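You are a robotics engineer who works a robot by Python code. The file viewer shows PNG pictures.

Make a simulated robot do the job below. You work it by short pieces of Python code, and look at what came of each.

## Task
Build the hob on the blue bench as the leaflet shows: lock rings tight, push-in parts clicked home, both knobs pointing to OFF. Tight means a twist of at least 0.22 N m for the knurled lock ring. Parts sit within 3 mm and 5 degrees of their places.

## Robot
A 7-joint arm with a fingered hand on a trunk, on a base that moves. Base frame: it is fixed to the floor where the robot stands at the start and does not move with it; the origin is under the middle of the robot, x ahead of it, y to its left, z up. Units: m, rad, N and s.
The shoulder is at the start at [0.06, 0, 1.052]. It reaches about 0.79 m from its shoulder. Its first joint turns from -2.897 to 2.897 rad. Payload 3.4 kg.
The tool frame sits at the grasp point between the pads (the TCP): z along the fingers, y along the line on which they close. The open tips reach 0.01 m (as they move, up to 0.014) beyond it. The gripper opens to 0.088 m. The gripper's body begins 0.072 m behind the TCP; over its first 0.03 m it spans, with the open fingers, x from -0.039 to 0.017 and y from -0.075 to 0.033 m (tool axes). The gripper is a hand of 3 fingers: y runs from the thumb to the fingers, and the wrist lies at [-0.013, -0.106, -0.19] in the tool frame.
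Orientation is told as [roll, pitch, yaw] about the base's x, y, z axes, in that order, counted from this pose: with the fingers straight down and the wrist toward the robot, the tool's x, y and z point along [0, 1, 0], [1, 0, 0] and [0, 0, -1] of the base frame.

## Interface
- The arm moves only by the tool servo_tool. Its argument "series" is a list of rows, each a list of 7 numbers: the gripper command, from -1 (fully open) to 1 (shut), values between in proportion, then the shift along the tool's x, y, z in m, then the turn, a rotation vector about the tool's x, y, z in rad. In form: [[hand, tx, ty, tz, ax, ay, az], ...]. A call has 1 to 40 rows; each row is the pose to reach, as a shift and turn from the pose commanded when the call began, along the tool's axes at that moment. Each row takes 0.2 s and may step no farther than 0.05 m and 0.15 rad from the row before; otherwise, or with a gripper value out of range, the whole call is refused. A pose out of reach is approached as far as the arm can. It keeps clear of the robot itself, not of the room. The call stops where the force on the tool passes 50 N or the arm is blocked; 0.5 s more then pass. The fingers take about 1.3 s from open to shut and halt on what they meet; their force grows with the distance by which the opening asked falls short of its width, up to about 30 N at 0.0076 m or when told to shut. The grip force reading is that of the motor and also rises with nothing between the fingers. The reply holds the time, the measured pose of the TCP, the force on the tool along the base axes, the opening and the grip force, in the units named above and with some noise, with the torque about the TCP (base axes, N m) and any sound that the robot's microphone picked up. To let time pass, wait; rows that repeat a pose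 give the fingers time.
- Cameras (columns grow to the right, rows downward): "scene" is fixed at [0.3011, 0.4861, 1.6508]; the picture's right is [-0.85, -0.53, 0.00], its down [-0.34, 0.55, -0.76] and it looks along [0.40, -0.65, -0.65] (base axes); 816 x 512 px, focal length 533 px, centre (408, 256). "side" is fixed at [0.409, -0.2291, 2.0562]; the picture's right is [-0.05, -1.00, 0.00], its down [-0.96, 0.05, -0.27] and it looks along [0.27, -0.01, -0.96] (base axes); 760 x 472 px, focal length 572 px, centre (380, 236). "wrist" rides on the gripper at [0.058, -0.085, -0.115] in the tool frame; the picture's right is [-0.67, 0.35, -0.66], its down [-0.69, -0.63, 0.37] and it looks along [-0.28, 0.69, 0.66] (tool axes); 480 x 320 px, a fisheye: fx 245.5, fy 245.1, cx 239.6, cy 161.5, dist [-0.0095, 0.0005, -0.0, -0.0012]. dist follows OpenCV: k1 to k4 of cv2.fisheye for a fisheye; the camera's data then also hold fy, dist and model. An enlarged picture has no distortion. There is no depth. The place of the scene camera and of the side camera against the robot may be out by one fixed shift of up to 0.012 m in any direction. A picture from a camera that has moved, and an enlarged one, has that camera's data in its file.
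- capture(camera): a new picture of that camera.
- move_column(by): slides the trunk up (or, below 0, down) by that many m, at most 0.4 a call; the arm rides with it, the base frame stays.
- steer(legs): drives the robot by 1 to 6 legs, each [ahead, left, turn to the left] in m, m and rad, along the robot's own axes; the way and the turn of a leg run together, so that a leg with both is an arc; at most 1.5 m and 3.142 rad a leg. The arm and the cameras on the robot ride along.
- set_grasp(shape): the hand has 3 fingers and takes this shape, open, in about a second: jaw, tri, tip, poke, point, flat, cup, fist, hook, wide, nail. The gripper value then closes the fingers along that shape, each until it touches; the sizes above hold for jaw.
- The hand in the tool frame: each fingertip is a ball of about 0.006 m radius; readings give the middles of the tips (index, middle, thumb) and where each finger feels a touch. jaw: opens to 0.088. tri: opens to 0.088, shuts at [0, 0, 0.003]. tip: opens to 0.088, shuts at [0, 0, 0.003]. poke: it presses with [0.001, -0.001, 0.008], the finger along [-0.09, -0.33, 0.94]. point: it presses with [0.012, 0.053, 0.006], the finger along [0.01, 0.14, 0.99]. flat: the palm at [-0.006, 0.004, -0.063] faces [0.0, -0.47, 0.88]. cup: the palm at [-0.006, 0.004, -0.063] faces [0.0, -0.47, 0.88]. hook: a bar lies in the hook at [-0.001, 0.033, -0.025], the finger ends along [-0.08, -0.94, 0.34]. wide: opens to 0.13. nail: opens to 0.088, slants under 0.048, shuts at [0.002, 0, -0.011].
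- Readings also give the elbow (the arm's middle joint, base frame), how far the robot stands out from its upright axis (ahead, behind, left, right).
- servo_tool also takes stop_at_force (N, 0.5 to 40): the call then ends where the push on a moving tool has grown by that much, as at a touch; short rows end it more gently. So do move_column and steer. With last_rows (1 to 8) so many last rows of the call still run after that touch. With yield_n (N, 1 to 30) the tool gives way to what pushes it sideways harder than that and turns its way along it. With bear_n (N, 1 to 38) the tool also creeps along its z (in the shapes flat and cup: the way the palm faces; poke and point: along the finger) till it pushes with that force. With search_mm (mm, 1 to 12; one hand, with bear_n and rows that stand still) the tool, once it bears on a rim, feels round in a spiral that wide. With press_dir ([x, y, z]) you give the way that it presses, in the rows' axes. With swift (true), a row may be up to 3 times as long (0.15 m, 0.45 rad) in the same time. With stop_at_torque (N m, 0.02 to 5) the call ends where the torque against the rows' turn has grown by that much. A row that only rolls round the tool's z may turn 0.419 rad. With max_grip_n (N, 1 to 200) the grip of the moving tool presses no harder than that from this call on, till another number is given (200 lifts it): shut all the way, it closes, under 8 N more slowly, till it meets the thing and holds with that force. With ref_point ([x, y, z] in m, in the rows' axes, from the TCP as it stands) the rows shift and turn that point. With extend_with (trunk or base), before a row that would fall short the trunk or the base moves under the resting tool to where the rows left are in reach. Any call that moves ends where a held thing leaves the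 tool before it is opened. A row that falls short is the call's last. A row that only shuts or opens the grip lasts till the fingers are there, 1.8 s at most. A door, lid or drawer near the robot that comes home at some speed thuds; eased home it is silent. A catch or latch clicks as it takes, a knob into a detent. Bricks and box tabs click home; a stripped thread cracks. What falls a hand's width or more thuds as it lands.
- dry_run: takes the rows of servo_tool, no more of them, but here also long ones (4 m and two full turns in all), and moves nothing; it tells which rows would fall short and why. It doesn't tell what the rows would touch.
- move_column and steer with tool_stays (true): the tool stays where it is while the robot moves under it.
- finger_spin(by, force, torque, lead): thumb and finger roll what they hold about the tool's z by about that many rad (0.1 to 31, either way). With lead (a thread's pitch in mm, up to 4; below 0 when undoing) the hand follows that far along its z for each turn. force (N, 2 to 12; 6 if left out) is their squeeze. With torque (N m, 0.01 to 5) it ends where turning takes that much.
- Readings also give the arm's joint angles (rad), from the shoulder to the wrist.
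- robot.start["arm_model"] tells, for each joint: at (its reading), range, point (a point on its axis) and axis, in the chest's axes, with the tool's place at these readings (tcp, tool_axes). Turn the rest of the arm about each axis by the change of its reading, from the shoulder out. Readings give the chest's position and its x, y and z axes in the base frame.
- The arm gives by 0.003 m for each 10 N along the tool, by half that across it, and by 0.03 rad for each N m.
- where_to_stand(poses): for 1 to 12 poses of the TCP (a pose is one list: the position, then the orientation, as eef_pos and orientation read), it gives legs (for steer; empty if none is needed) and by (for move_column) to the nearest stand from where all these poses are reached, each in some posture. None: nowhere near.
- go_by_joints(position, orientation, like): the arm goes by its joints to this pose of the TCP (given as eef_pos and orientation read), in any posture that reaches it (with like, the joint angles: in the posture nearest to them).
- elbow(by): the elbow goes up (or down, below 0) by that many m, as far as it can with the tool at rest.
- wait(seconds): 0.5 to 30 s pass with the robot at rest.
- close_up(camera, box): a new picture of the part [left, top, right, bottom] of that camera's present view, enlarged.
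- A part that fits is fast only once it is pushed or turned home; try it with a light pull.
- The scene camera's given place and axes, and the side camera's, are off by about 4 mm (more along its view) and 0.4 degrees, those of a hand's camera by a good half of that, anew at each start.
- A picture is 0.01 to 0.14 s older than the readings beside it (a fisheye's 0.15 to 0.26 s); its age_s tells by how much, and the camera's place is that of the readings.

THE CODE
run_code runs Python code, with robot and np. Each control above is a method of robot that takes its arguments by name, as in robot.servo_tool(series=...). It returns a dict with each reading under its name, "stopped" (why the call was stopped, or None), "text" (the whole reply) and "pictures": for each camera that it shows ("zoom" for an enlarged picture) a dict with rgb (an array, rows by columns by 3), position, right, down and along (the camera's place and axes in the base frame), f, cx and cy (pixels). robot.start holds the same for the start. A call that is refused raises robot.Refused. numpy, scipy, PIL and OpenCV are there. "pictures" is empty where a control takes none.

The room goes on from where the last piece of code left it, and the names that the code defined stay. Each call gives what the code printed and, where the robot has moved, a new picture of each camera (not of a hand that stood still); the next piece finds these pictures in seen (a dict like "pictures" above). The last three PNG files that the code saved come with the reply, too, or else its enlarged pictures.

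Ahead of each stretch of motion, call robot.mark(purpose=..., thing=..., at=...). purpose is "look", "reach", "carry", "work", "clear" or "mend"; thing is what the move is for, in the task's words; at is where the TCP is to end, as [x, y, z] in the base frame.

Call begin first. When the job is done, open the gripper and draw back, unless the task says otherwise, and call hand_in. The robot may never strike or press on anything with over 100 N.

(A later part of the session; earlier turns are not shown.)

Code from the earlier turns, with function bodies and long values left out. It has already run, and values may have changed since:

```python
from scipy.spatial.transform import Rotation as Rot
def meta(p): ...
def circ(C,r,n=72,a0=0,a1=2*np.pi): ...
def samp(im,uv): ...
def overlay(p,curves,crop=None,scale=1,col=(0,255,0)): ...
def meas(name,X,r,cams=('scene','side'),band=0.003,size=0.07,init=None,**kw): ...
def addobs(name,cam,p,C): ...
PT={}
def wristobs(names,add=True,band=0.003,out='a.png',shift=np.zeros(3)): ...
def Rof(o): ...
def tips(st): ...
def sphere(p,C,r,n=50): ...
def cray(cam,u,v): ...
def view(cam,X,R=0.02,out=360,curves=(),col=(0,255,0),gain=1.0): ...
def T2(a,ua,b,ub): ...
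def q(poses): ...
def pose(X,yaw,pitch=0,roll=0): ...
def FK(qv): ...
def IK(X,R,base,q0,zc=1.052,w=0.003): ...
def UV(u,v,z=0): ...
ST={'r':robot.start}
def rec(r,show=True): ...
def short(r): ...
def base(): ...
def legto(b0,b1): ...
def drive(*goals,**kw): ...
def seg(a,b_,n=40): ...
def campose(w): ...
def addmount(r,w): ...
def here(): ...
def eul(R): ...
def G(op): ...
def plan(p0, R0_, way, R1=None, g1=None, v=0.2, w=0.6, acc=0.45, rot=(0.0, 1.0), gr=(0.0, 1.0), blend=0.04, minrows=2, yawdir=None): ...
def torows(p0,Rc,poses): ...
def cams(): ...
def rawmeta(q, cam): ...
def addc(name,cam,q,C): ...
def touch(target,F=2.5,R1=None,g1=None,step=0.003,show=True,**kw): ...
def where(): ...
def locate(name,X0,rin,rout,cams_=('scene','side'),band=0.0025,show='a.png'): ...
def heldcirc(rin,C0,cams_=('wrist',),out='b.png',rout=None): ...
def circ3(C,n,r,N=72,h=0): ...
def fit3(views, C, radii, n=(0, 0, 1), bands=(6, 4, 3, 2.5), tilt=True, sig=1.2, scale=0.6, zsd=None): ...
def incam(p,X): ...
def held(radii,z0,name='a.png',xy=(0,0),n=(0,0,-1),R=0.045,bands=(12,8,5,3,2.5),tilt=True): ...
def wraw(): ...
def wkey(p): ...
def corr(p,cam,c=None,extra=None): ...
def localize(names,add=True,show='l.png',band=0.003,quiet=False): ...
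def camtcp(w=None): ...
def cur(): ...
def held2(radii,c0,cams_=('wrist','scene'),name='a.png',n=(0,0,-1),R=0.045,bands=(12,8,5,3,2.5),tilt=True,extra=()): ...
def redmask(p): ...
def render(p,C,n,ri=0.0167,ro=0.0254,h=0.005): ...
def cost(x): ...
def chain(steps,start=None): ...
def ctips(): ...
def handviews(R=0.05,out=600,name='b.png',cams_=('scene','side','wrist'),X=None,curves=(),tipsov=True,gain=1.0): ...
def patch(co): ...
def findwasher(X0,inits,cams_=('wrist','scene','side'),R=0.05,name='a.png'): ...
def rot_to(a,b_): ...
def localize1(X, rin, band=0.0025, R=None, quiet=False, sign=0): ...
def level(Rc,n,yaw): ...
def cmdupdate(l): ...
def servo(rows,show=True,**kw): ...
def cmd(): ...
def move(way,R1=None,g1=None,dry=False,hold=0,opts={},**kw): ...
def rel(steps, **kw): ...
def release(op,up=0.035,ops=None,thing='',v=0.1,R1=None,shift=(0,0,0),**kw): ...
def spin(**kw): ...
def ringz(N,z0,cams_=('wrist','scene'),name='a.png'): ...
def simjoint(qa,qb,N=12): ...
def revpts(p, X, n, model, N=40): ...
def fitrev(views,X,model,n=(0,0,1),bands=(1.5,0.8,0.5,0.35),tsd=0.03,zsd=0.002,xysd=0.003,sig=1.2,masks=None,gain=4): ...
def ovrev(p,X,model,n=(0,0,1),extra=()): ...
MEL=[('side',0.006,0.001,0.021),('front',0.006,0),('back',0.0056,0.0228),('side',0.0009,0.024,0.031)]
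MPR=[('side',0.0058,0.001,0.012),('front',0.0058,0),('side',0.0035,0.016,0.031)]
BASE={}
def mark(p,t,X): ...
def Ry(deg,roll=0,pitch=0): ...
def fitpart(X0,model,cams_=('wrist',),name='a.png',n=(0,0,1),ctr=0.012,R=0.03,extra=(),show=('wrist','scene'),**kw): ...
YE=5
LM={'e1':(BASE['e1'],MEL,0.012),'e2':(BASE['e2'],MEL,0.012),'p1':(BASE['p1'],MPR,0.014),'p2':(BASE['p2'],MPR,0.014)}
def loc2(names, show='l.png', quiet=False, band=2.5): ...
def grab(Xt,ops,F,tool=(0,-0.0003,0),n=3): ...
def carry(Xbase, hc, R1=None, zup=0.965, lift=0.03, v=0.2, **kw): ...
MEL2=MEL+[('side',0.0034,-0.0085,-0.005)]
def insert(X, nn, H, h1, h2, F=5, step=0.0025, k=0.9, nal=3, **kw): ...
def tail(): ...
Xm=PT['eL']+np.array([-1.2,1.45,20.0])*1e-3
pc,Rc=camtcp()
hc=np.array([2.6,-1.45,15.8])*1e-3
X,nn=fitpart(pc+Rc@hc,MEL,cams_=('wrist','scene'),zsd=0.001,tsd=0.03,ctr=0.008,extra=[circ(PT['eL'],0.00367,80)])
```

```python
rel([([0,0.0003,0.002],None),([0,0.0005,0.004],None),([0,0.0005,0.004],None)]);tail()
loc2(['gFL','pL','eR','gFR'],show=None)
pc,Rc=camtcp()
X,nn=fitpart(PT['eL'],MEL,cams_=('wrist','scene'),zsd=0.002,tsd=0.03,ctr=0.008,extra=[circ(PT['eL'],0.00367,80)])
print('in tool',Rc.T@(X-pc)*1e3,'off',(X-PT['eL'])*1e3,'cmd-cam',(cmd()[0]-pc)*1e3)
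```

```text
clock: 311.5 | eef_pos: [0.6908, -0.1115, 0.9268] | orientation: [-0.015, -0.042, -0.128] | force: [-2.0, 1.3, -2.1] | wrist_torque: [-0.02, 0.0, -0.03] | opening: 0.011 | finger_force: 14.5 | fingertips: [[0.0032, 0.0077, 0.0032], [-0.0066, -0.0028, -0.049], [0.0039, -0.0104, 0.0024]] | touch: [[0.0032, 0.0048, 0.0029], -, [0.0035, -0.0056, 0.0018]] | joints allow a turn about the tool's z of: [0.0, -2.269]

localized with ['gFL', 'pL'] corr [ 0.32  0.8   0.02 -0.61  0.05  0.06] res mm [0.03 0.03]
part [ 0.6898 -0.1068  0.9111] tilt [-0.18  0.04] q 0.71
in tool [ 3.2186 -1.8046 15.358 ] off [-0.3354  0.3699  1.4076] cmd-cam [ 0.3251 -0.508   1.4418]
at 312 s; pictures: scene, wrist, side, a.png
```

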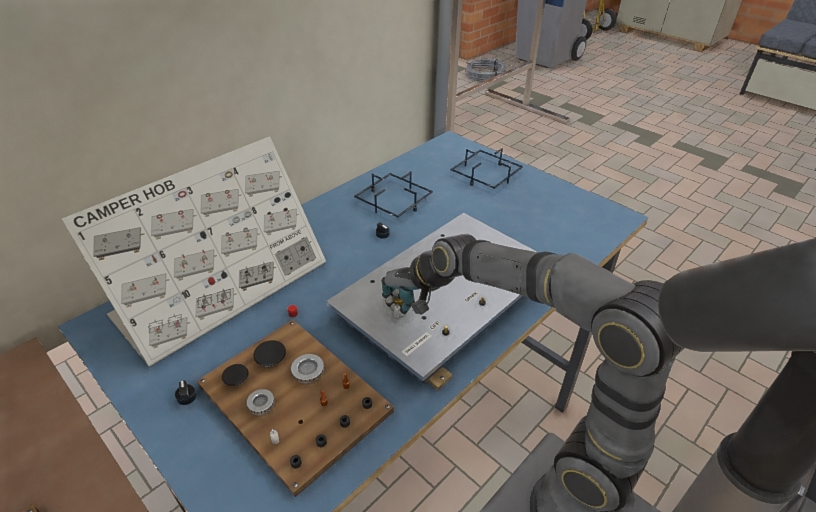

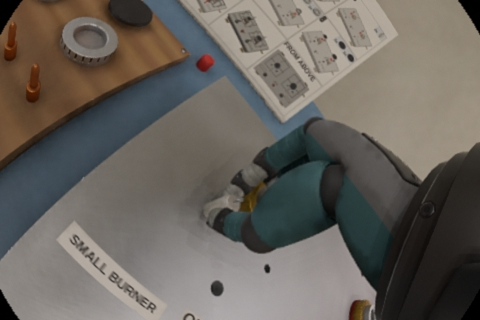

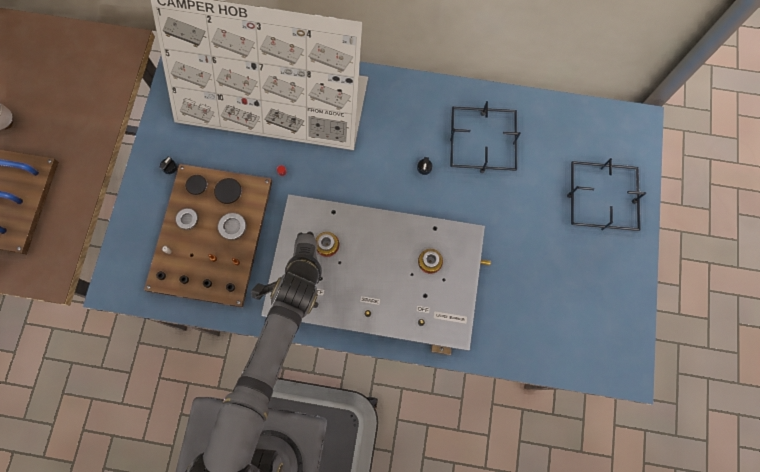

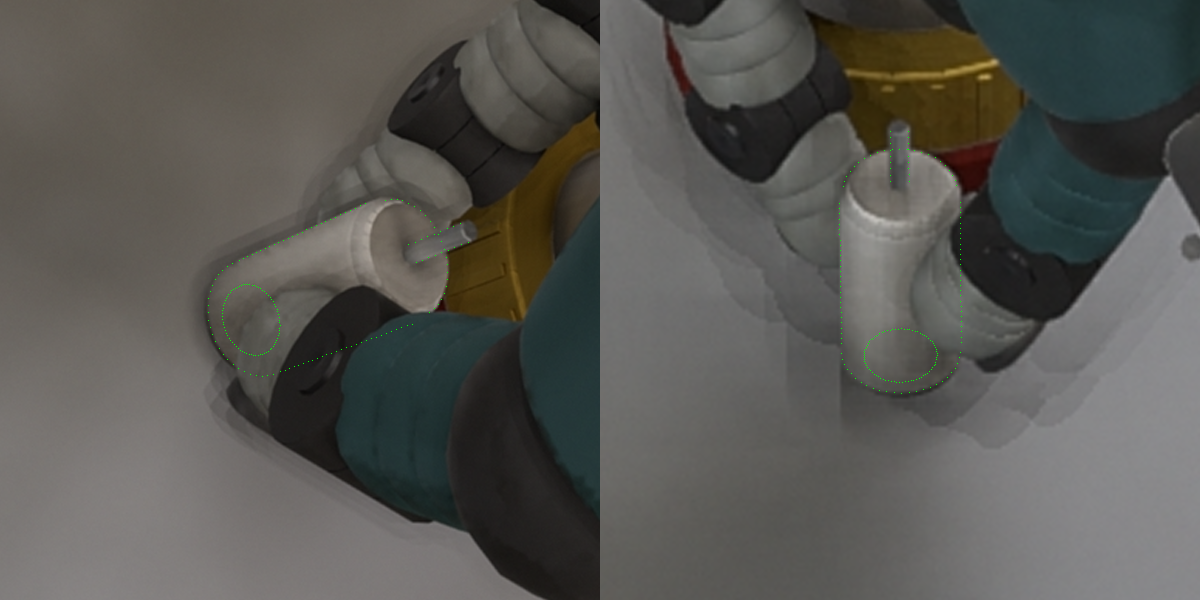

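```python
def reach(thing,Xg,hover,yaw,op,zup=0.965,v=0.22,R1=None,**kw):
    mark('reach',thing,Xg);p0,_=cmd();Xh=np.array(Xg)+[0,0,hover];R1=Ry(yaw) if R1 is None else R1
    way=([np.r_[p0[:2],zup]] if p0[2]<zup-0.012 else [])+[np.r_[Xh[:2],max(zup-0.01,Xh[2]+0.02)],Xh]
    return move(way,R1=R1,g1=G(op),rot=(0.05,0.8),gr=(0.05,0.6),v=v,blend=0.05,**kw)
release(0.022,up=0.032,thing='white electrode',v=0.12)
reach('second white electrode',np.r_[BASE['e1'][:2]-[0,0.001],0.885],0.012,YE,0.028)
del LM['e2']
loc2(['e1','p1','p2','g1','g2','g3','crS'])
X,nn=fitpart(BASE['e1'],MEL,zsd=0.0001,tsd=0.002,name=None)
pc,Rc=camtcp();print('tips-part',(ctips()[[0,2]]-X)*1e3,'reading-cam',(here()[0]-pc)*1e3,'cmd-cam',(cmd()[0]-pc)*1e3)
X,nn=fitpart(PT['eL'],MEL,cams_=('scene','side'),show=('scene','side'),zsd=0.002,tsd=0.03,ctr=0.012,R=0.025);print('eL',(X-PT['eL'])*1e3)
```

```text
clock: 313.7 | eef_pos: [0.6912, -0.1094, 0.9616] | orientation: [-0.015, -0.042, -0.128] | force: [0.0, -0.3, -0.1] | wrist_torque: [-0.02, 0.0, 0.02] | opening: 0.0243 | finger_force: 0.0 | fingertips: [[0.0012, 0.0155, 0.0026], [-0.0069, -0.0028, -0.0408], [0.0, -0.0168, 0.0021]] | joints allow a turn about the tool's z of: [2.443, -2.094]
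clock: 316.4 | eef_pos: [0.728, 0.1961, 0.897] | orientation: [0.001, -0.001, -0.122] | force: [-0.2, 1.6, -0.4] | wrist_torque: [0.0, 0.02, -0.02] | opening: 0.0296 | finger_force: 0.0 | fingertips: [[0.0006, 0.0194, 0.0035], [-0.0069, -0.0028, -0.0408], [0.0002, -0.0203, 0.0026]] | joints allow a turn about the tool's z of: [1.571, -2.443]
  rejected crS 0.5
localized with ['e1', 'p1', 'g1'] corr [-0.01  0.26 -0.03 -0.63  0.66 -0.54] res mm [0.07 0.04 0.06]
part [0.7295 0.1957 0.8659] tilt [-0.16 -0.01] q 0.87
tips-part [[ 18.9068  -1.2105  28.724 ]
 [-20.5468   3.24    29.5385]] reading-cam [-1.0562 -0.2032 -1.1131] cmd-cam [-0.1333 -1.1608 -1.1131]
part [ 0.6901 -0.1071  0.91  ] tilt [-0.28 -0.1 ] q 0.65
eL [-0.0537  0.045   0.3019]
at 316 s; pictures: scene, wrist, side, l.png, a.png
```

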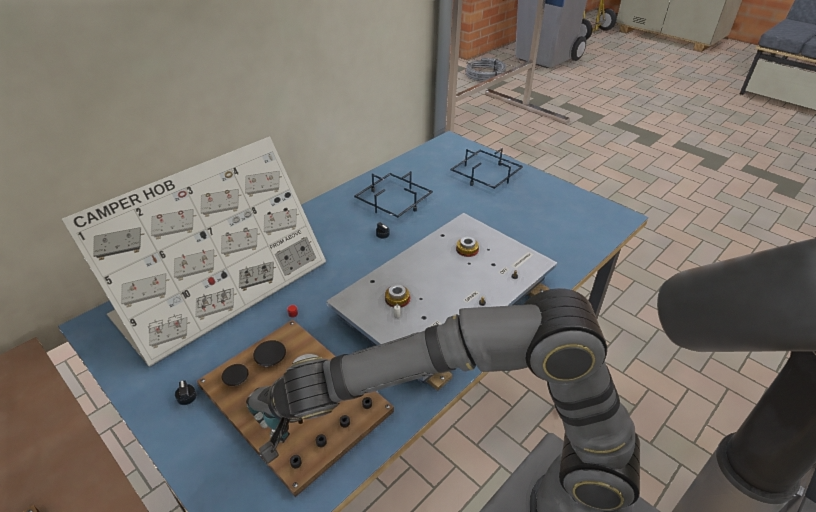

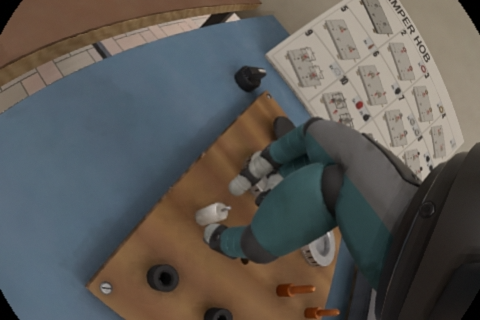

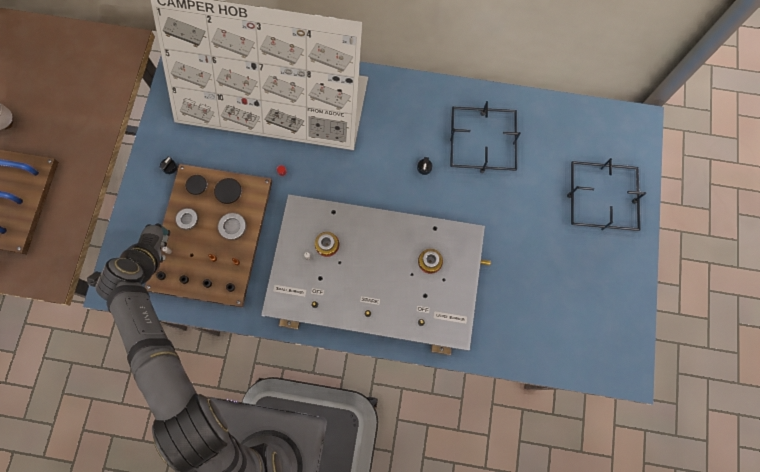

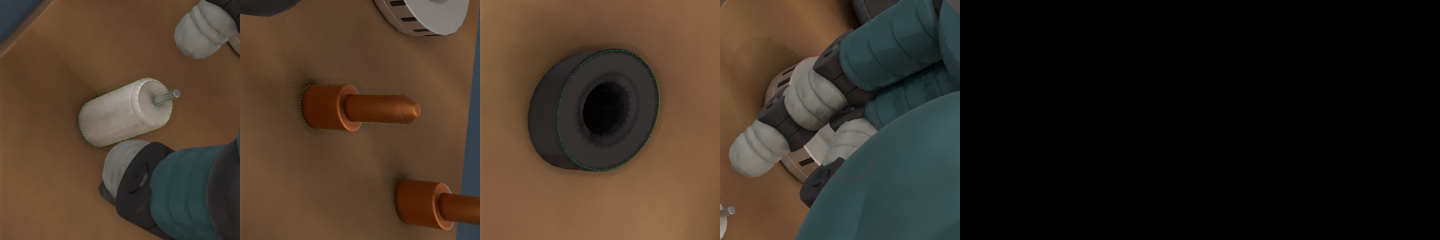

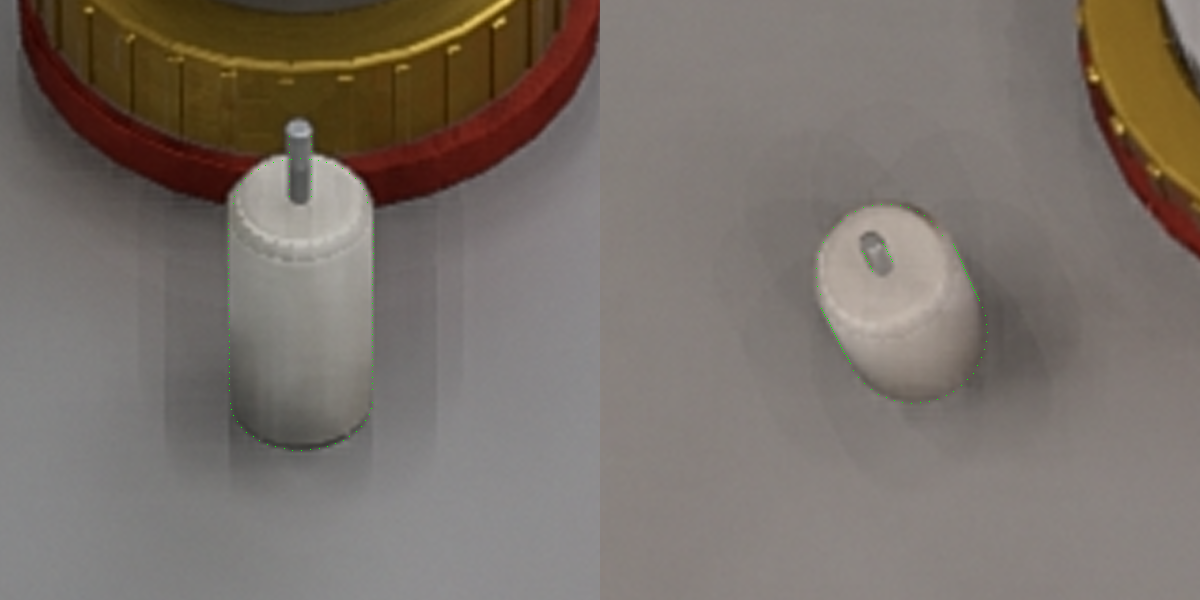

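```python
grab(np.r_[BASE['e1'][:2],0.8845],[0.015,0.002],14,tool=(0.0006,-0.0005,0))
loc2(['p1','p2','g1','g2'],show=None)
X,nn=fitpart(BASE['e1'],MEL,zsd=0.0002,tsd=0.02)
pc,Rc=camtcp();hc=Rc.T@(X-pc);print('in tool',hc*1e3,'moved',(X-BASE['e1'])*1e3)
r=ST['r']
assert 0.008<r['opening']<0.013 and r['finger_force']>10
mark('carry','second white electrode',PT['eR']+[0,0,0.016])
hc2=hc+[0.001,-0.0005,0]
carry(PT['eR']+[0,0,0.020],hc2,R1=Ry(0),zup=0.985,v=0.24)
loc2(['gBR','gFR','eR','pR','gFL','pL','gBL'])
pc,Rc=camtcp()
X,nn=fitpart(pc+Rc@hc2,MEL2,cams_=('wrist','scene'),zsd=0.0003,tsd=0.04,ctr=0.004,extra=[circ(PT['eR'],0.00367,80)],name='b.png')
print('in tool',Rc.T@(X-pc)*1e3,'off',(X-PT['eR'])*1e3,'cmd-cam',(cmd()[0]-pc)*1e3)
```

```text
shift [  0.75  -1.3  -13.61]
clock: 319.2 | eef_pos: [0.7294, 0.1941, 0.8836] | orientation: [0.001, -0.001, -0.122] | force: [0.7, -0.1, -0.4] | mean force: [0.28, -0.09, -0.14] | wrist_torque: [0.03, 0.01, -0.01] | opening: 0.0136 | finger_force: 14.1 | fingertips: [[0.0032, 0.0093, 0.0019], [-0.0073, -0.0022, -0.0452], [0.0006, -0.0104, 0.0013]] | touch: [[0.0032, 0.0053, 0.0014], -, [0.0011, -0.0058, 0.0009]] | joints allow a turn about the tool's z of: [1.571, -2.443]
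  rejected p1 0.56
  rejected g1 0.12
localized with [] corr [0. 0. 0. 0. 0. 0.] res mm []
part [0.7283 0.1965 0.8673] tilt [1.66 0.23] q 0.74
in tool [ 1.2649 -1.0169 17.4277] moved [-1.051   0.8079  1.3597]
Traceback (most recent call last):
  File "code116", line 7, in <module>
    assert 0.008<r['opening']<0.013 and r['finger_force']>10
           ^^^^^^^^^^^^^^^^^^^^^^^^^^^^^^^^^^^^^^^^^^^^^^^^^
AssertionError
at 319 s; pictures: scene, wrist, side, a.png
```

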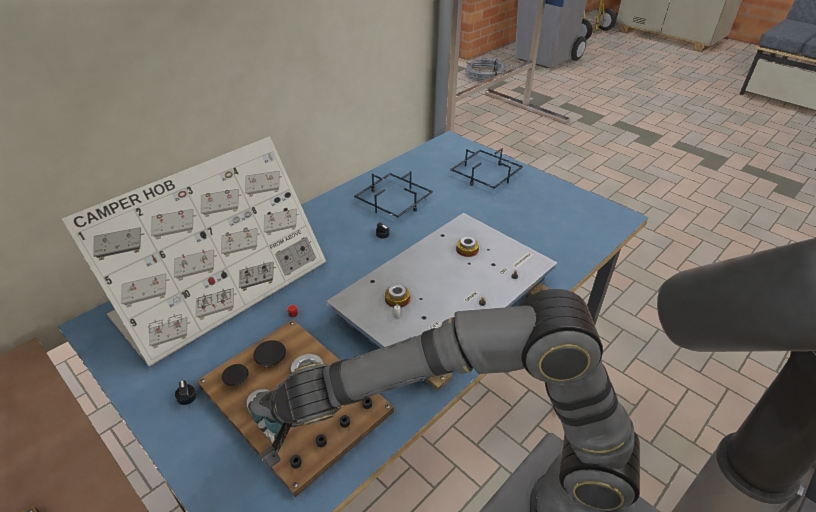

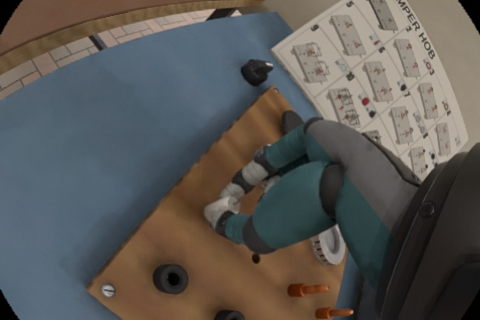

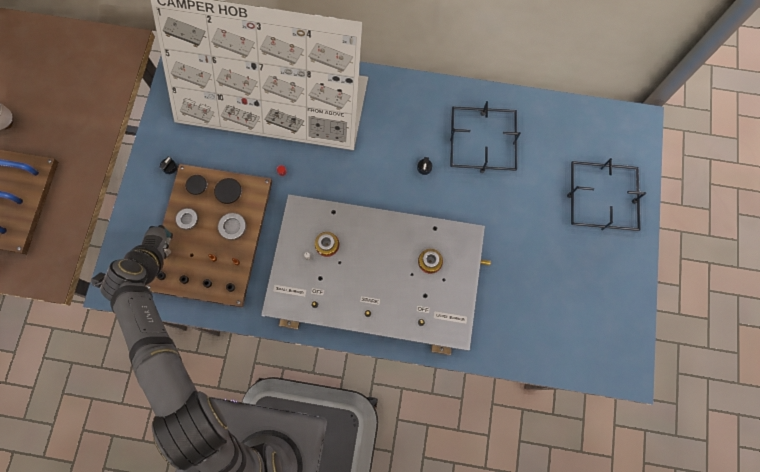

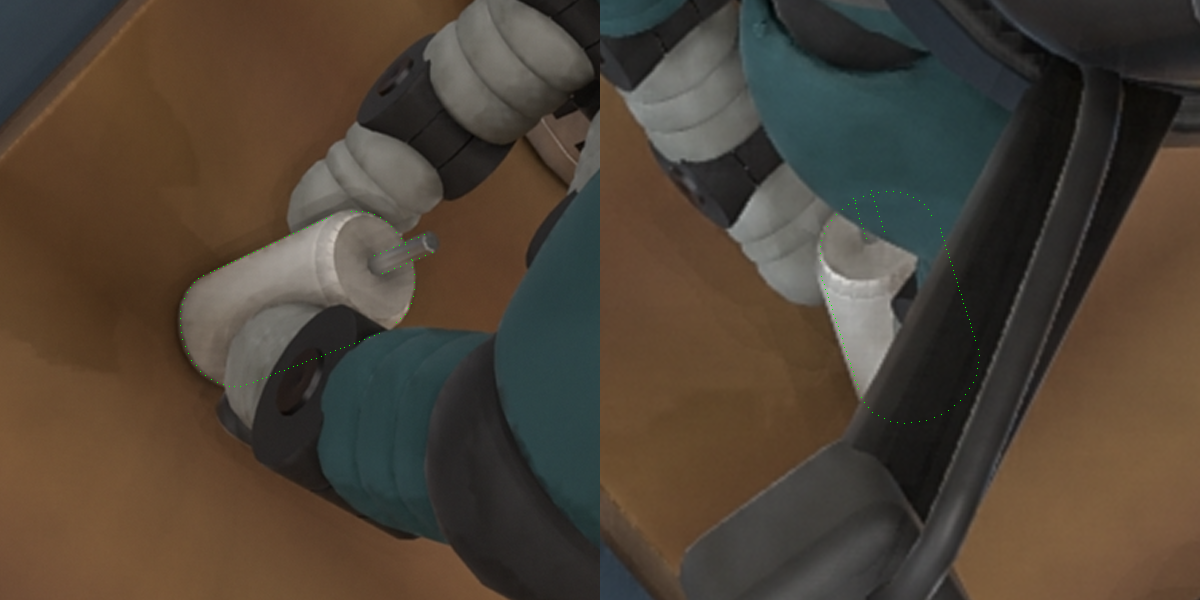

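```python
mark('carry','second white electrode',PT['eR']+[0,0,0.016])
hc2=hc+[0.001,-0.0005,-0.0003]
carry(PT['eR']+[0,0,0.020],hc2,R1=Ry(0),zup=0.985,v=0.24)
loc2(['gBR','gFR','eR','pR','gFL','pL','gBL'])
pc,Rc=camtcp()
X,nn=fitpart(pc+Rc@hc2,MEL2,cams_=('wrist','scene'),zsd=0.0003,tsd=0.04,ctr=0.004,extra=[circ(PT['eR'],0.00367,80)],name='b.png')
print('in tool',Rc.T@(X-pc)*1e3,'off',(X-PT['eR'])*1e3,'cmd-cam',(cmd()[0]-pc)*1e3)
```

```text
clock: 323.0 | eef_pos: [0.6433, -0.3215, 0.9447] | orientation: [0.005, 0.001, -0.212] | force: [0.2, 0.5, 0.1] | wrist_torque: [-0.04, 0.0, 0.01] | opening: 0.011 | finger_force: 13.6 | fingertips: [[0.0017, 0.0093, 0.0023], [-0.0077, -0.0025, -0.0489], [0.0009, -0.0101, 0.0018]] | touch: [[0.0008, 0.0059, 0.0025], -, [0.0019, -0.0064, 0.0019]] | joints allow a turn about the tool's z of: [2.443, -1.222]
  rejected gBR 0.32
localized with ['gFR', 'eR', 'pR', 'pL', 'gBL'] corr [-0.9  -0.22  0.53 -0.6  -0.73 -1.85] res mm [0.01 0.02 0.01 0.03 0.05]
part [ 0.6436 -0.3208  0.9268] tilt [1.03 0.1 ] q 0.72
in tool [ 0.7597 -0.6096 17.7044] off [ 0.0616 -2.4875 17.166 ] cmd-cam [0.0703 0.6808 1.5715]
at 323 s; pictures: scene, wrist, side, l.png, b.png
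```

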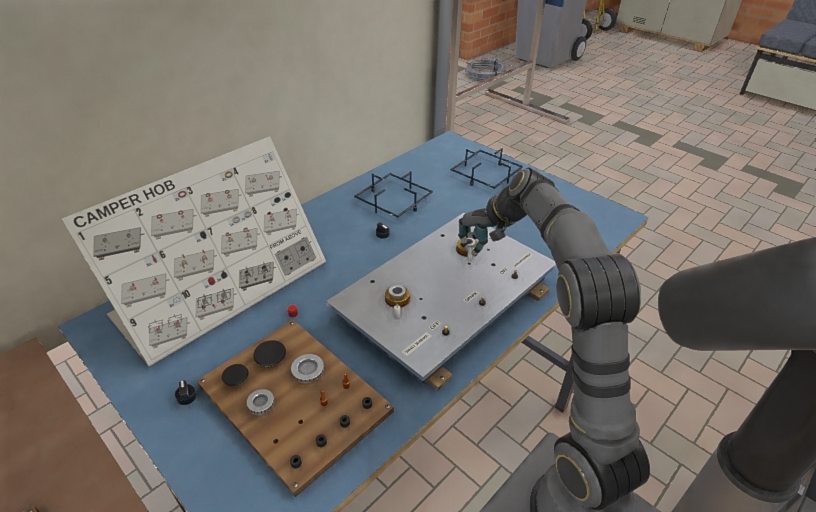

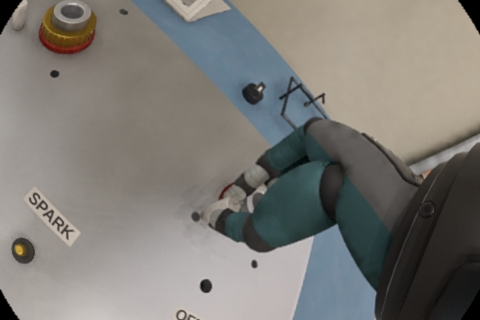

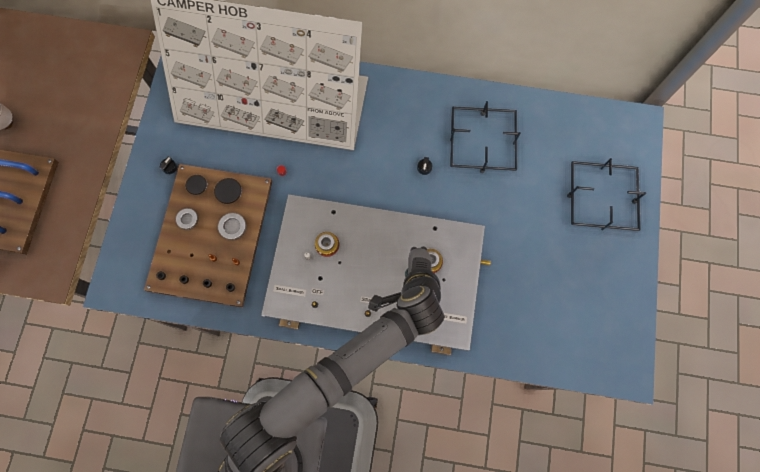

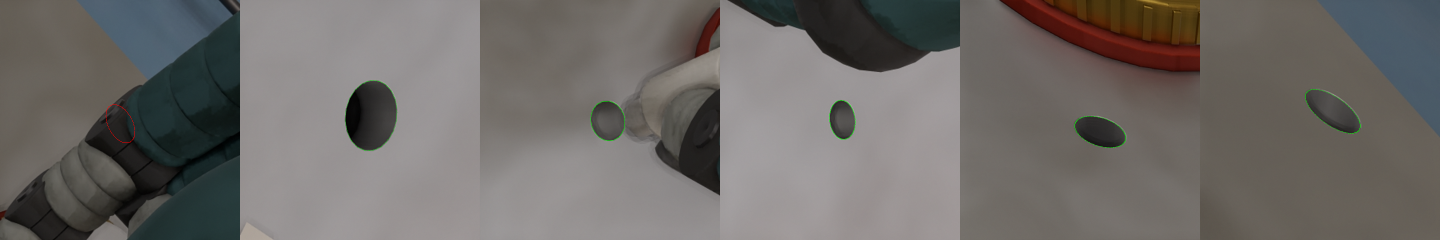

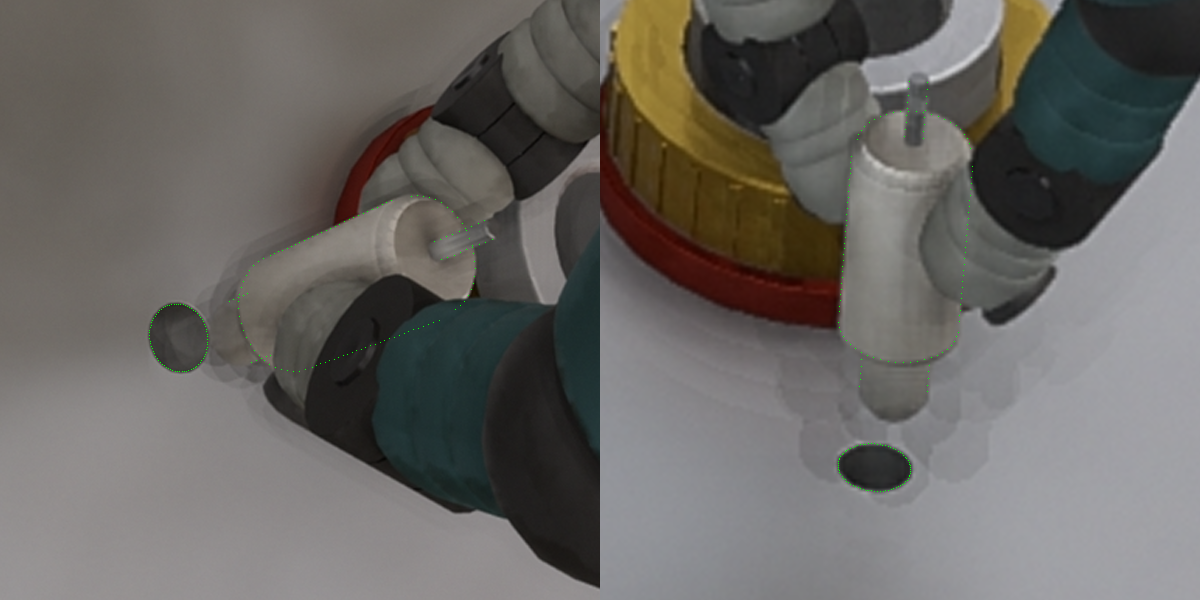

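```python
def heard(): return 'snap' in ST['r']['text'] or 'click' in ST['r']['text']
def pull(dz=0.004):
    z0=ST['r']['eef_pos'][2];F=np.array(ST['r']['force']);lat=np.r_[F[:2]*0.00015,0]*(np.linalg.norm(F[:2])>2)
    r=rel([(lat*0.5+[0,0,dz/2],None),(lat+[0,0,dz],None),(lat+[0,0,dz],None),(lat+[0,0,dz],None)]);tail();print('rose',round((r['eef_pos'][2]-z0)*1e3,1),'mm');return r
mark('work','second white electrode',PT['eR']+[0,0,0.0175])
insert(X,nn,PT['eR'],0.013,-0.002,F=8);tail()
if heard(): pull()
loc2(['gFR','pR','pL','gBL'],show=None)
pc,Rc=camtcp()
X,nn=fitpart(PT['eR'],MEL,cams_=('wrist','scene'),zsd=0.002,tsd=0.03,xysd=0.0003,ctr=0.008,extra=[circ(PT['eR'],0.00367,80)])
print('in tool',Rc.T@(X-pc)*1e3,'off',(X-PT['eR'])*1e3,'cmd-cam',(cmd()[0]-pc)*1e3)
```

```text
clock: 325.3 | eef_pos: [0.6445, -0.3198, 0.927] | orientation: [0.008, -0.016, -0.21] | force: [-1.4, 2.0, 4.1] | wrist_torque: [-0.01, 0.01, -0.03] | opening: 0.0111 | finger_force: 13.9 | fingertips: [[0.0017, 0.0093, 0.0023], [-0.0077, -0.0025, -0.0489], [-0.0001, -0.0104, 0.0013]] | touch: [[0.0013, 0.0064, 0.0013], -, [0.0003, -0.006, 0.0019]] | joints allow a turn about the tool's z of: [2.618, -1.396] | heard: snap
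heard: snap
clock: 326.2 | eef_pos: [0.6449, -0.3179, 0.9299] | orientation: [0.008, -0.014, -0.211] | force: [-1.5, 2.3, -2.8] | mean force: [-0.99, 1.93, -1.76] | wrist_torque: [0.03, 0.0, 0.02] | opening: 0.0111 | finger_force: 13.8 | fingertips: [[0.0017, 0.0093, 0.0023], [-0.0077, -0.0025, -0.0489], [-0.0001, -0.0104, 0.0013]] | touch: [[0.0007, 0.0055, 0.0023], -, [0.0007, -0.0056, 0.0022]] | joints allow a turn about the tool's z of: [2.618, -1.396]

rose 2.9 mm
localized with ['gFR', 'pR', 'pL'] corr [-0.56  0.39  0.55 -0.47 -0.4   0.85] res mm [0.02 0.03 0.02]
part [ 0.6435 -0.3184  0.9105] tilt [0.21 0.38] q 0.68
in tool [ 0.5633 -1.1267 17.55  ] off [ 0.0101 -0.1422  0.8378] cmd-cam [0.0075 0.7362 2.4277]
at 326 s; pictures: scene, wrist, side, a.png
```

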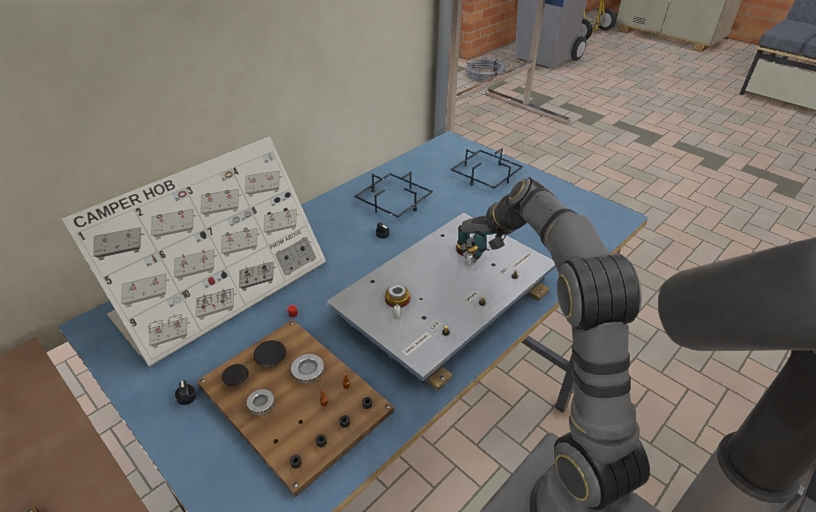

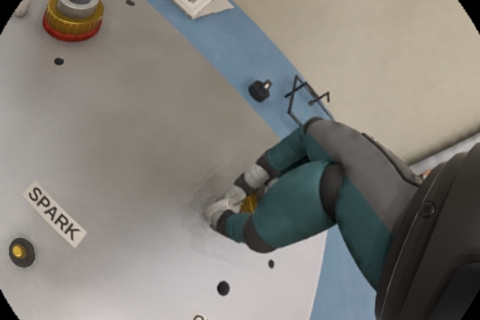

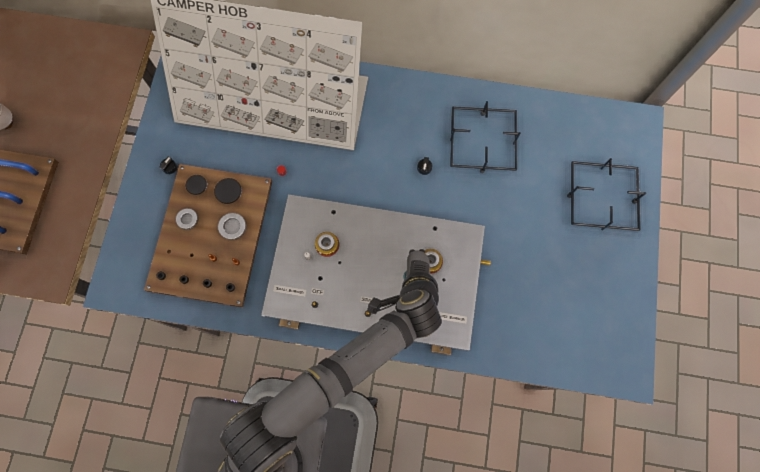

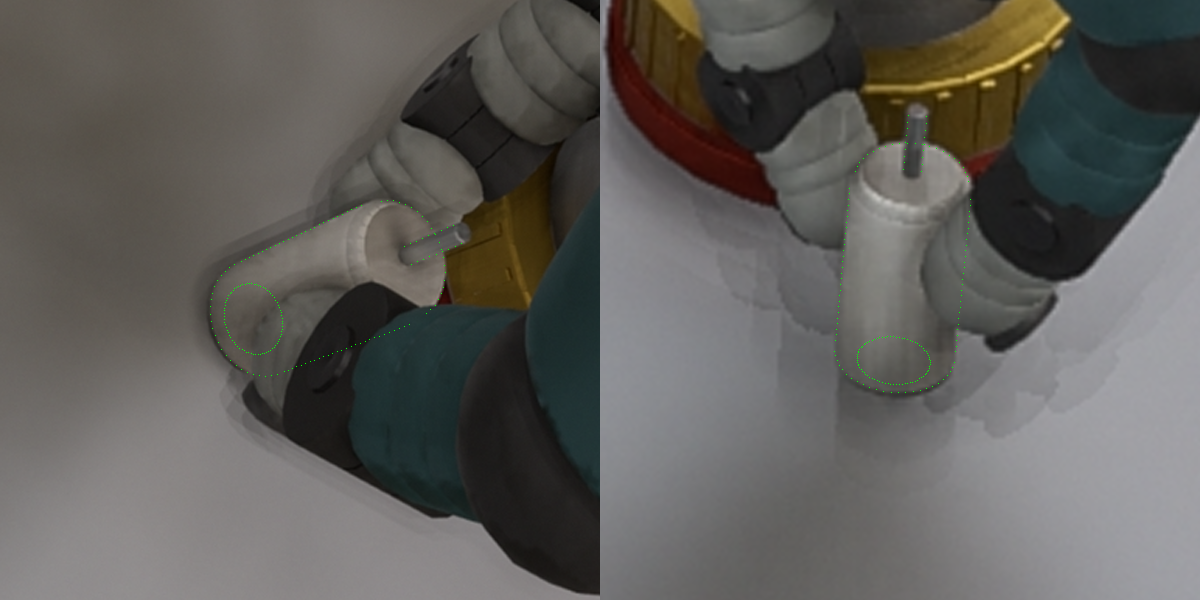

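```python
release(0.022,up=0.034,thing='second white electrode',v=0.12)
del LM['e1'];LM['EL']=(PT['eL']+[0,0,0.0003],MEL,0.012);LM['ER']=(PT['eR']+[0,0,0.0003],MEL,0.012)
reach('copper probe',np.r_[BASE['p2'][:2],0.879],0.014,-5,0.028,zup=0.975,v=0.24)
loc2(['p1','p2','g2','g3','g4','crL','crS'])
X,nn=fitpart(BASE['p2'],MPR,zsd=0.0001,tsd=0.002,name='b.png')
pc,Rc=camtcp();print('tips-part',(ctips()[[0,2]]-X)*1e3,'reading-cam',(here()[0]-pc)*1e3,'cmd-cam',(cmd()[0]-pc)*1e3)
X,nn=fitpart(PT['eR'],MEL,cams_=('scene','side'),show=('scene','side'),zsd=0.002,tsd=0.03,ctr=0.012,R=0.025,name=None);print('eR',(X-PT['eR'])*1e3)
```

```text
clock: 328.4 | eef_pos: [0.6439, -0.3204, 0.9641] | orientation: [0.008, -0.014, -0.211] | force: [0.2, 0.2, -0.5] | wrist_torque: [-0.01, 0.02, -0.01] | opening: 0.019 | finger_force: 0.0 | fingertips: [[0.0005, 0.0171, 0.0045], [-0.006, -0.0033, -0.0402], [0.0001, -0.0178, 0.0034]] | joints allow a turn about the tool's z of: [2.443, -1.222]
clock: 331.2 | eef_pos: [0.697, 0.0508, 0.8934] | orientation: [0.0, -0.005, -0.302] | force: [-0.6, 0.7, 0.7] | wrist_torque: [-0.01, 0.0, -0.02] | opening: 0.0235 | finger_force: 0.0 | fingertips: [[-0.0001, 0.0193, 0.0045], [-0.006, -0.0033, -0.0402], [-0.0002, -0.0191, 0.0035]] | joints allow a turn about the tool's z of: [2.269, -0.175]
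  rejected crL 0.12
localized with ['p1', 'p2', 'g2', 'g3', 'g4', 'crS'] corr [ 2.25 -1.54 -0.48  1.6   0.58  0.83] res mm [0.09 0.04 0.03 0.08 0.11 0.04]
part [0.6971 0.0492 0.8655] tilt [ 0.  -0.5] q 0.76
tips-part [[ 19.5532  -4.3616  25.434 ]
 [-17.1438   6.962   26.2563]] reading-cam [-1.2518  0.1615 -1.8984] cmd-cam [-1.2163 -0.9959 -2.1651]
part [ 0.6435 -0.3183  0.9099] tilt [-0.28  0.12] q 0.68
eR [0.01   0.0116 0.2805]
at 331 s; pictures: scene, wrist, side, l.png, b.png
```

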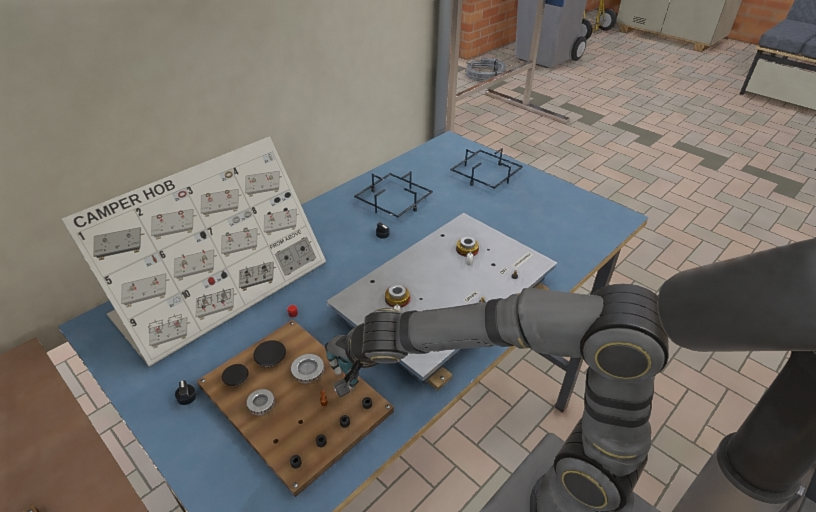

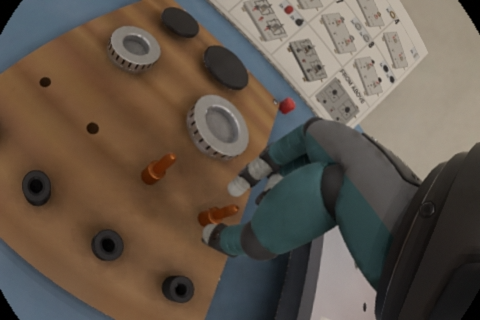

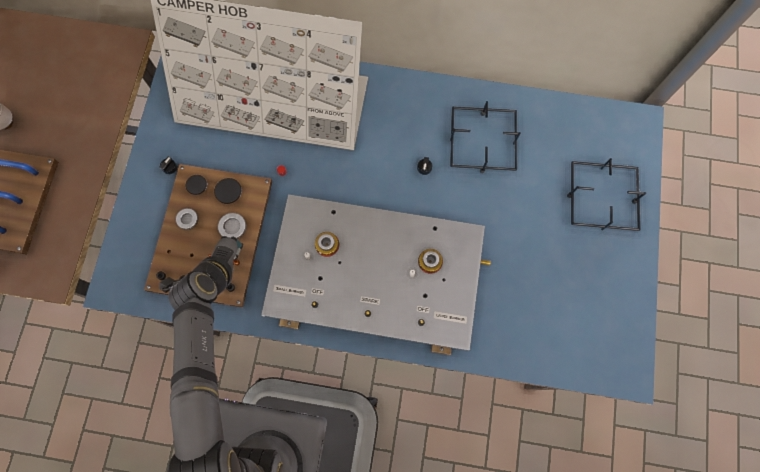

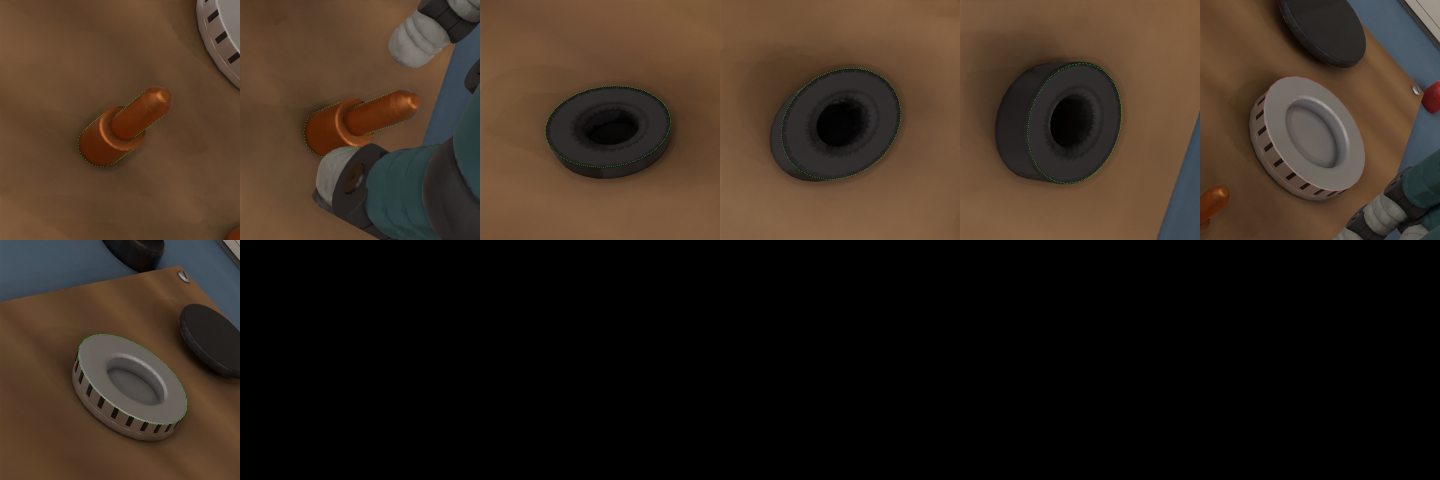

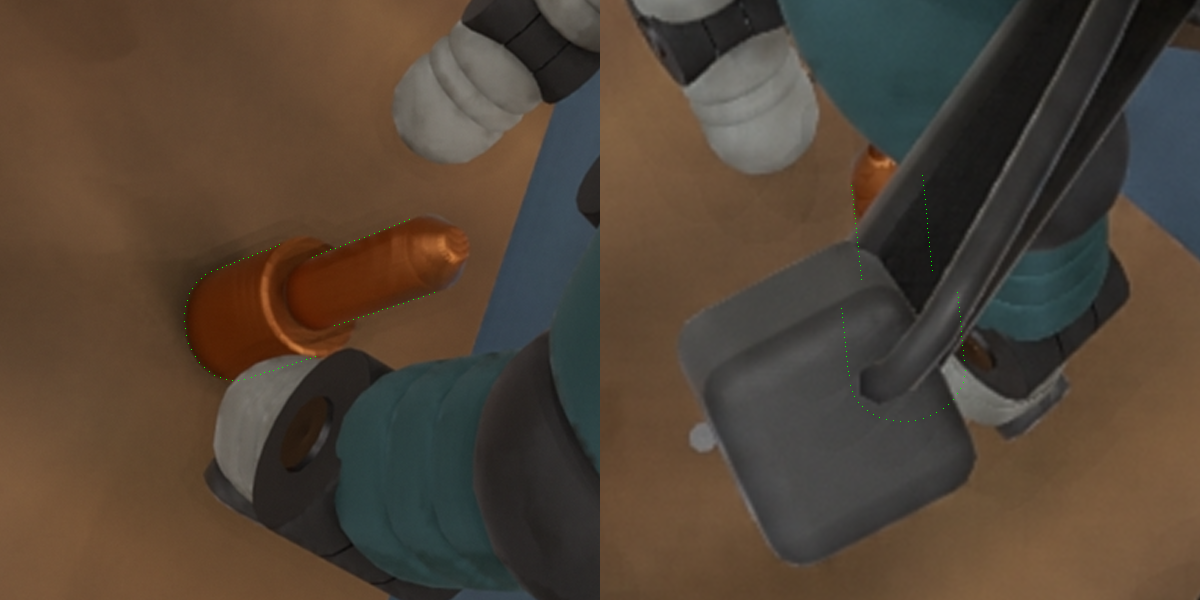

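```python
grab(np.r_[BASE['p2'][:2],0.8802],[0.015,0.002,0.002],14,tool=(0.0004,-0.0005,0))
loc2(['p1','g2','g3','g4','crL','crS'],show=None)
X,nn=fitpart(BASE['p2'],MPR,zsd=0.0002,tsd=0.02)
pc,Rc=camtcp();hc=Rc.T@(X-pc);print('in tool',hc*1e3,'moved',(X-BASE['p2'])*1e3)
```

```text
shift [ -0.84  -2.11 -15.1 ]
clock: 333.6 | eef_pos: [0.6968, 0.0477, 0.8782] | orientation: [0.0, -0.007, -0.302] | force: [1.1, -1.3, -0.5] | mean force: [0.36, -0.44, -0.1] | wrist_torque: [0.02, 0.0, 0.02] | opening: 0.0125 | finger_force: 13.8 | fingertips: [[0.0032, 0.0093, 0.0022], [-0.0073, -0.002, -0.0446], [-0.0003, -0.0099, 0.0007]] | touch: [[0.0032, 0.0061, 0.0034], -, [0.0021, -0.0065, 0.001]] | joints allow a turn about the tool's z of: [2.443, -0.175]
  rejected crS 0.14
localized with ['p1', 'g2', 'g3', 'g4', 'crL'] corr [-0.34  0.36  0.25  1.02 -0.37  0.14] res mm [0.08 0.03 0.08 0.11 0.06]
part [0.6968 0.0497 0.8655] tilt [1.89 2.71] q 0.77
in tool [ 2.4051 -0.356  11.8053] moved [-0.2175  0.6782  0.0022]
at 334 s; pictures: scene, wrist, side, a.png
```

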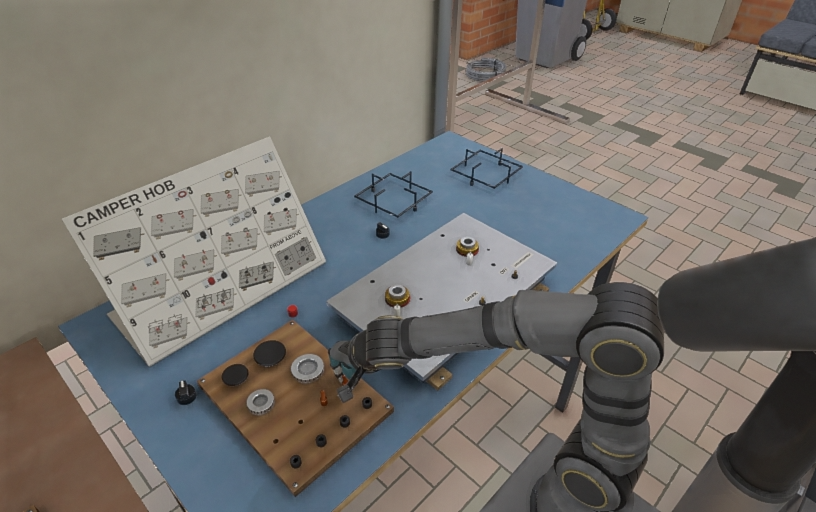

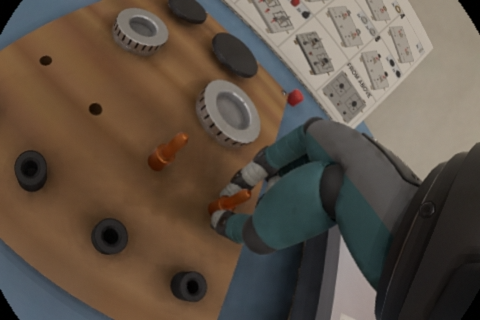

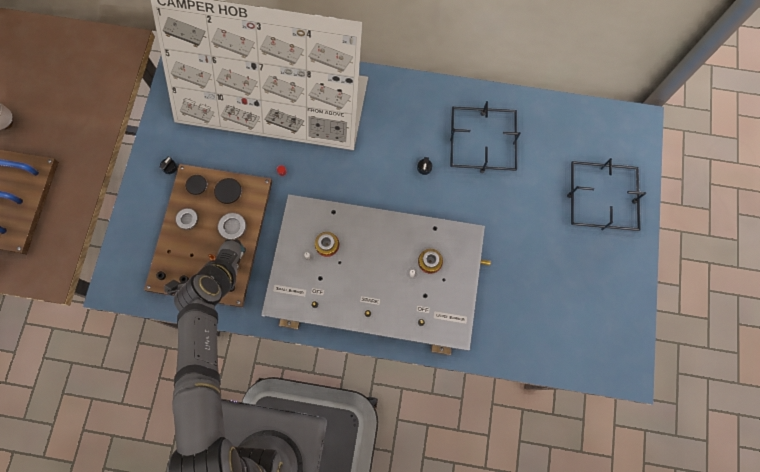

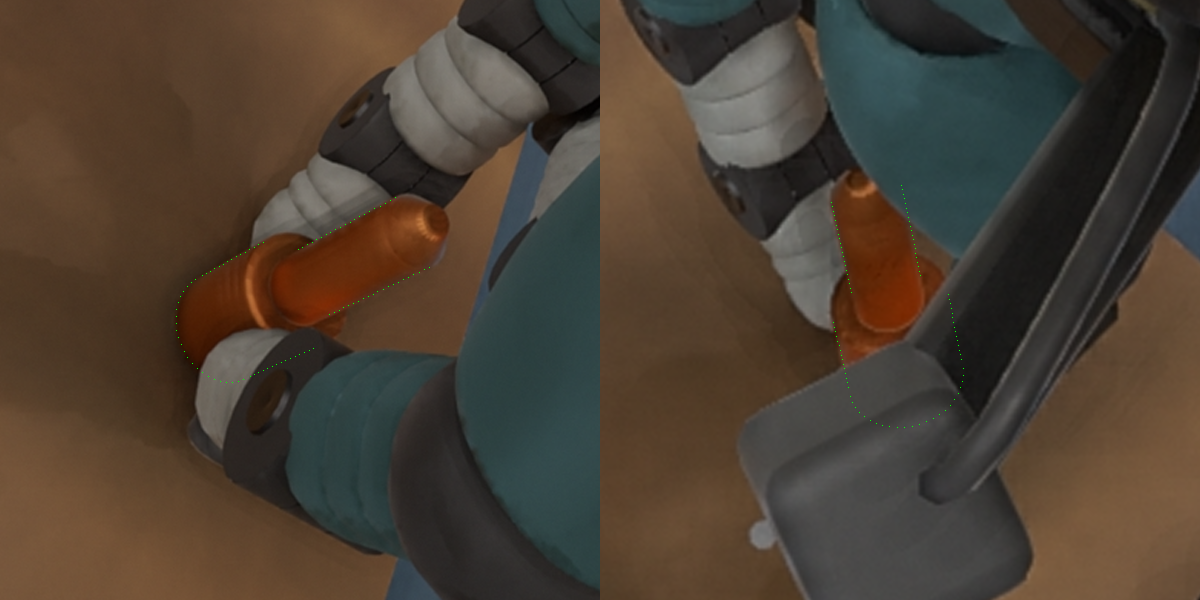

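```python
def move(way,R1=None,g1=None,dry=False,hold=0,opts={},soft=True,**kw):
    p0,Rc=cmd();poses=plan(p0,Rc,way,R1,g1,**kw)
    if soft and len(poses)>2:
        a,b=poses[-2],poses[-1];rv=Rot.from_matrix(a[1]@b[1].T).as_rotvec()
        poses=poses[:-1]+[(b[0]+(a[0]-b[0])*k,Rot.from_rotvec(rv*k).as_matrix()@b[1],b[2]) for k in (0.3,0.07,0)]
    poses+=[poses[-1]]*hold
    rows=torows(p0,Rc,poses)
    if dry: print(len(rows),robot.dry_run(series=rows)['text'].split('\nfingertips')[0]);return rows
    return servo(rows,**opts)
MPR2=MPR+[('side',0.0034,-0.0085,-0.005)]
del LM['p2']
mark('carry','copper probe',PT['pR']+[0,0,0.012])
nt=Rc.T@nn
carry(PT['pR']+[0,0,0.020],hc,R1=Ry(-25),zup=0.985,v=0.24)
loc2(['gBR','gFR','ER','pR','gFL','pL','gBL'])
pc,Rc=camtcp()
X,nn=fitpart(pc+Rc@hc,MPR2,n=Rc@nt,cams_=('wrist','scene'),zsd=0.0003,tsd=0.04,ctr=0.008,extra=[circ(PT['pR'],0.00367,80)],name='b.png',R=0.033)
print('in tool',Rc.T@(X-pc)*1e3,'off',(X-PT['pR'])*1e3,'cmd-cam',(cmd()[0]-pc)*1e3)
```

```text
clock: 337.4 | eef_pos: [0.6308, -0.3855, 0.9409] | orientation: [0.001, -0.001, -0.648] | force: [0.6, 0.3, 0.5] | wrist_torque: [0.02, 0.02, 0.02] | opening: 0.0105 | finger_force: 13.8 | fingertips: [[0.0022, 0.0074, 0.0024], [-0.0076, -0.0017, -0.0496], [0.0019, -0.0098, 0.0018]] | touch: [[0.0026, 0.0056, 0.0035], -, [0.0031, -0.0065, 0.0021]] | joints allow a turn about the tool's z of: [1.92, -1.222]
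  rejected ER 0.59
localized with ['gBR', 'gFR', 'pR'] corr [-0.29 -0.45  0.81  0.65 -0.6  -0.53] res mm [0.01 0.05 0.04]
part [ 0.631  -0.3825  0.9292] tilt [1.74 0.76] q 0.69
in tool [ 4.0934 -0.7981 11.9343] off [ 1.6486  0.3051 19.5796] cmd-cam [-0.1083  1.1093  0.1054]
at 337 s; pictures: scene, wrist, side, l.png, b.png
```

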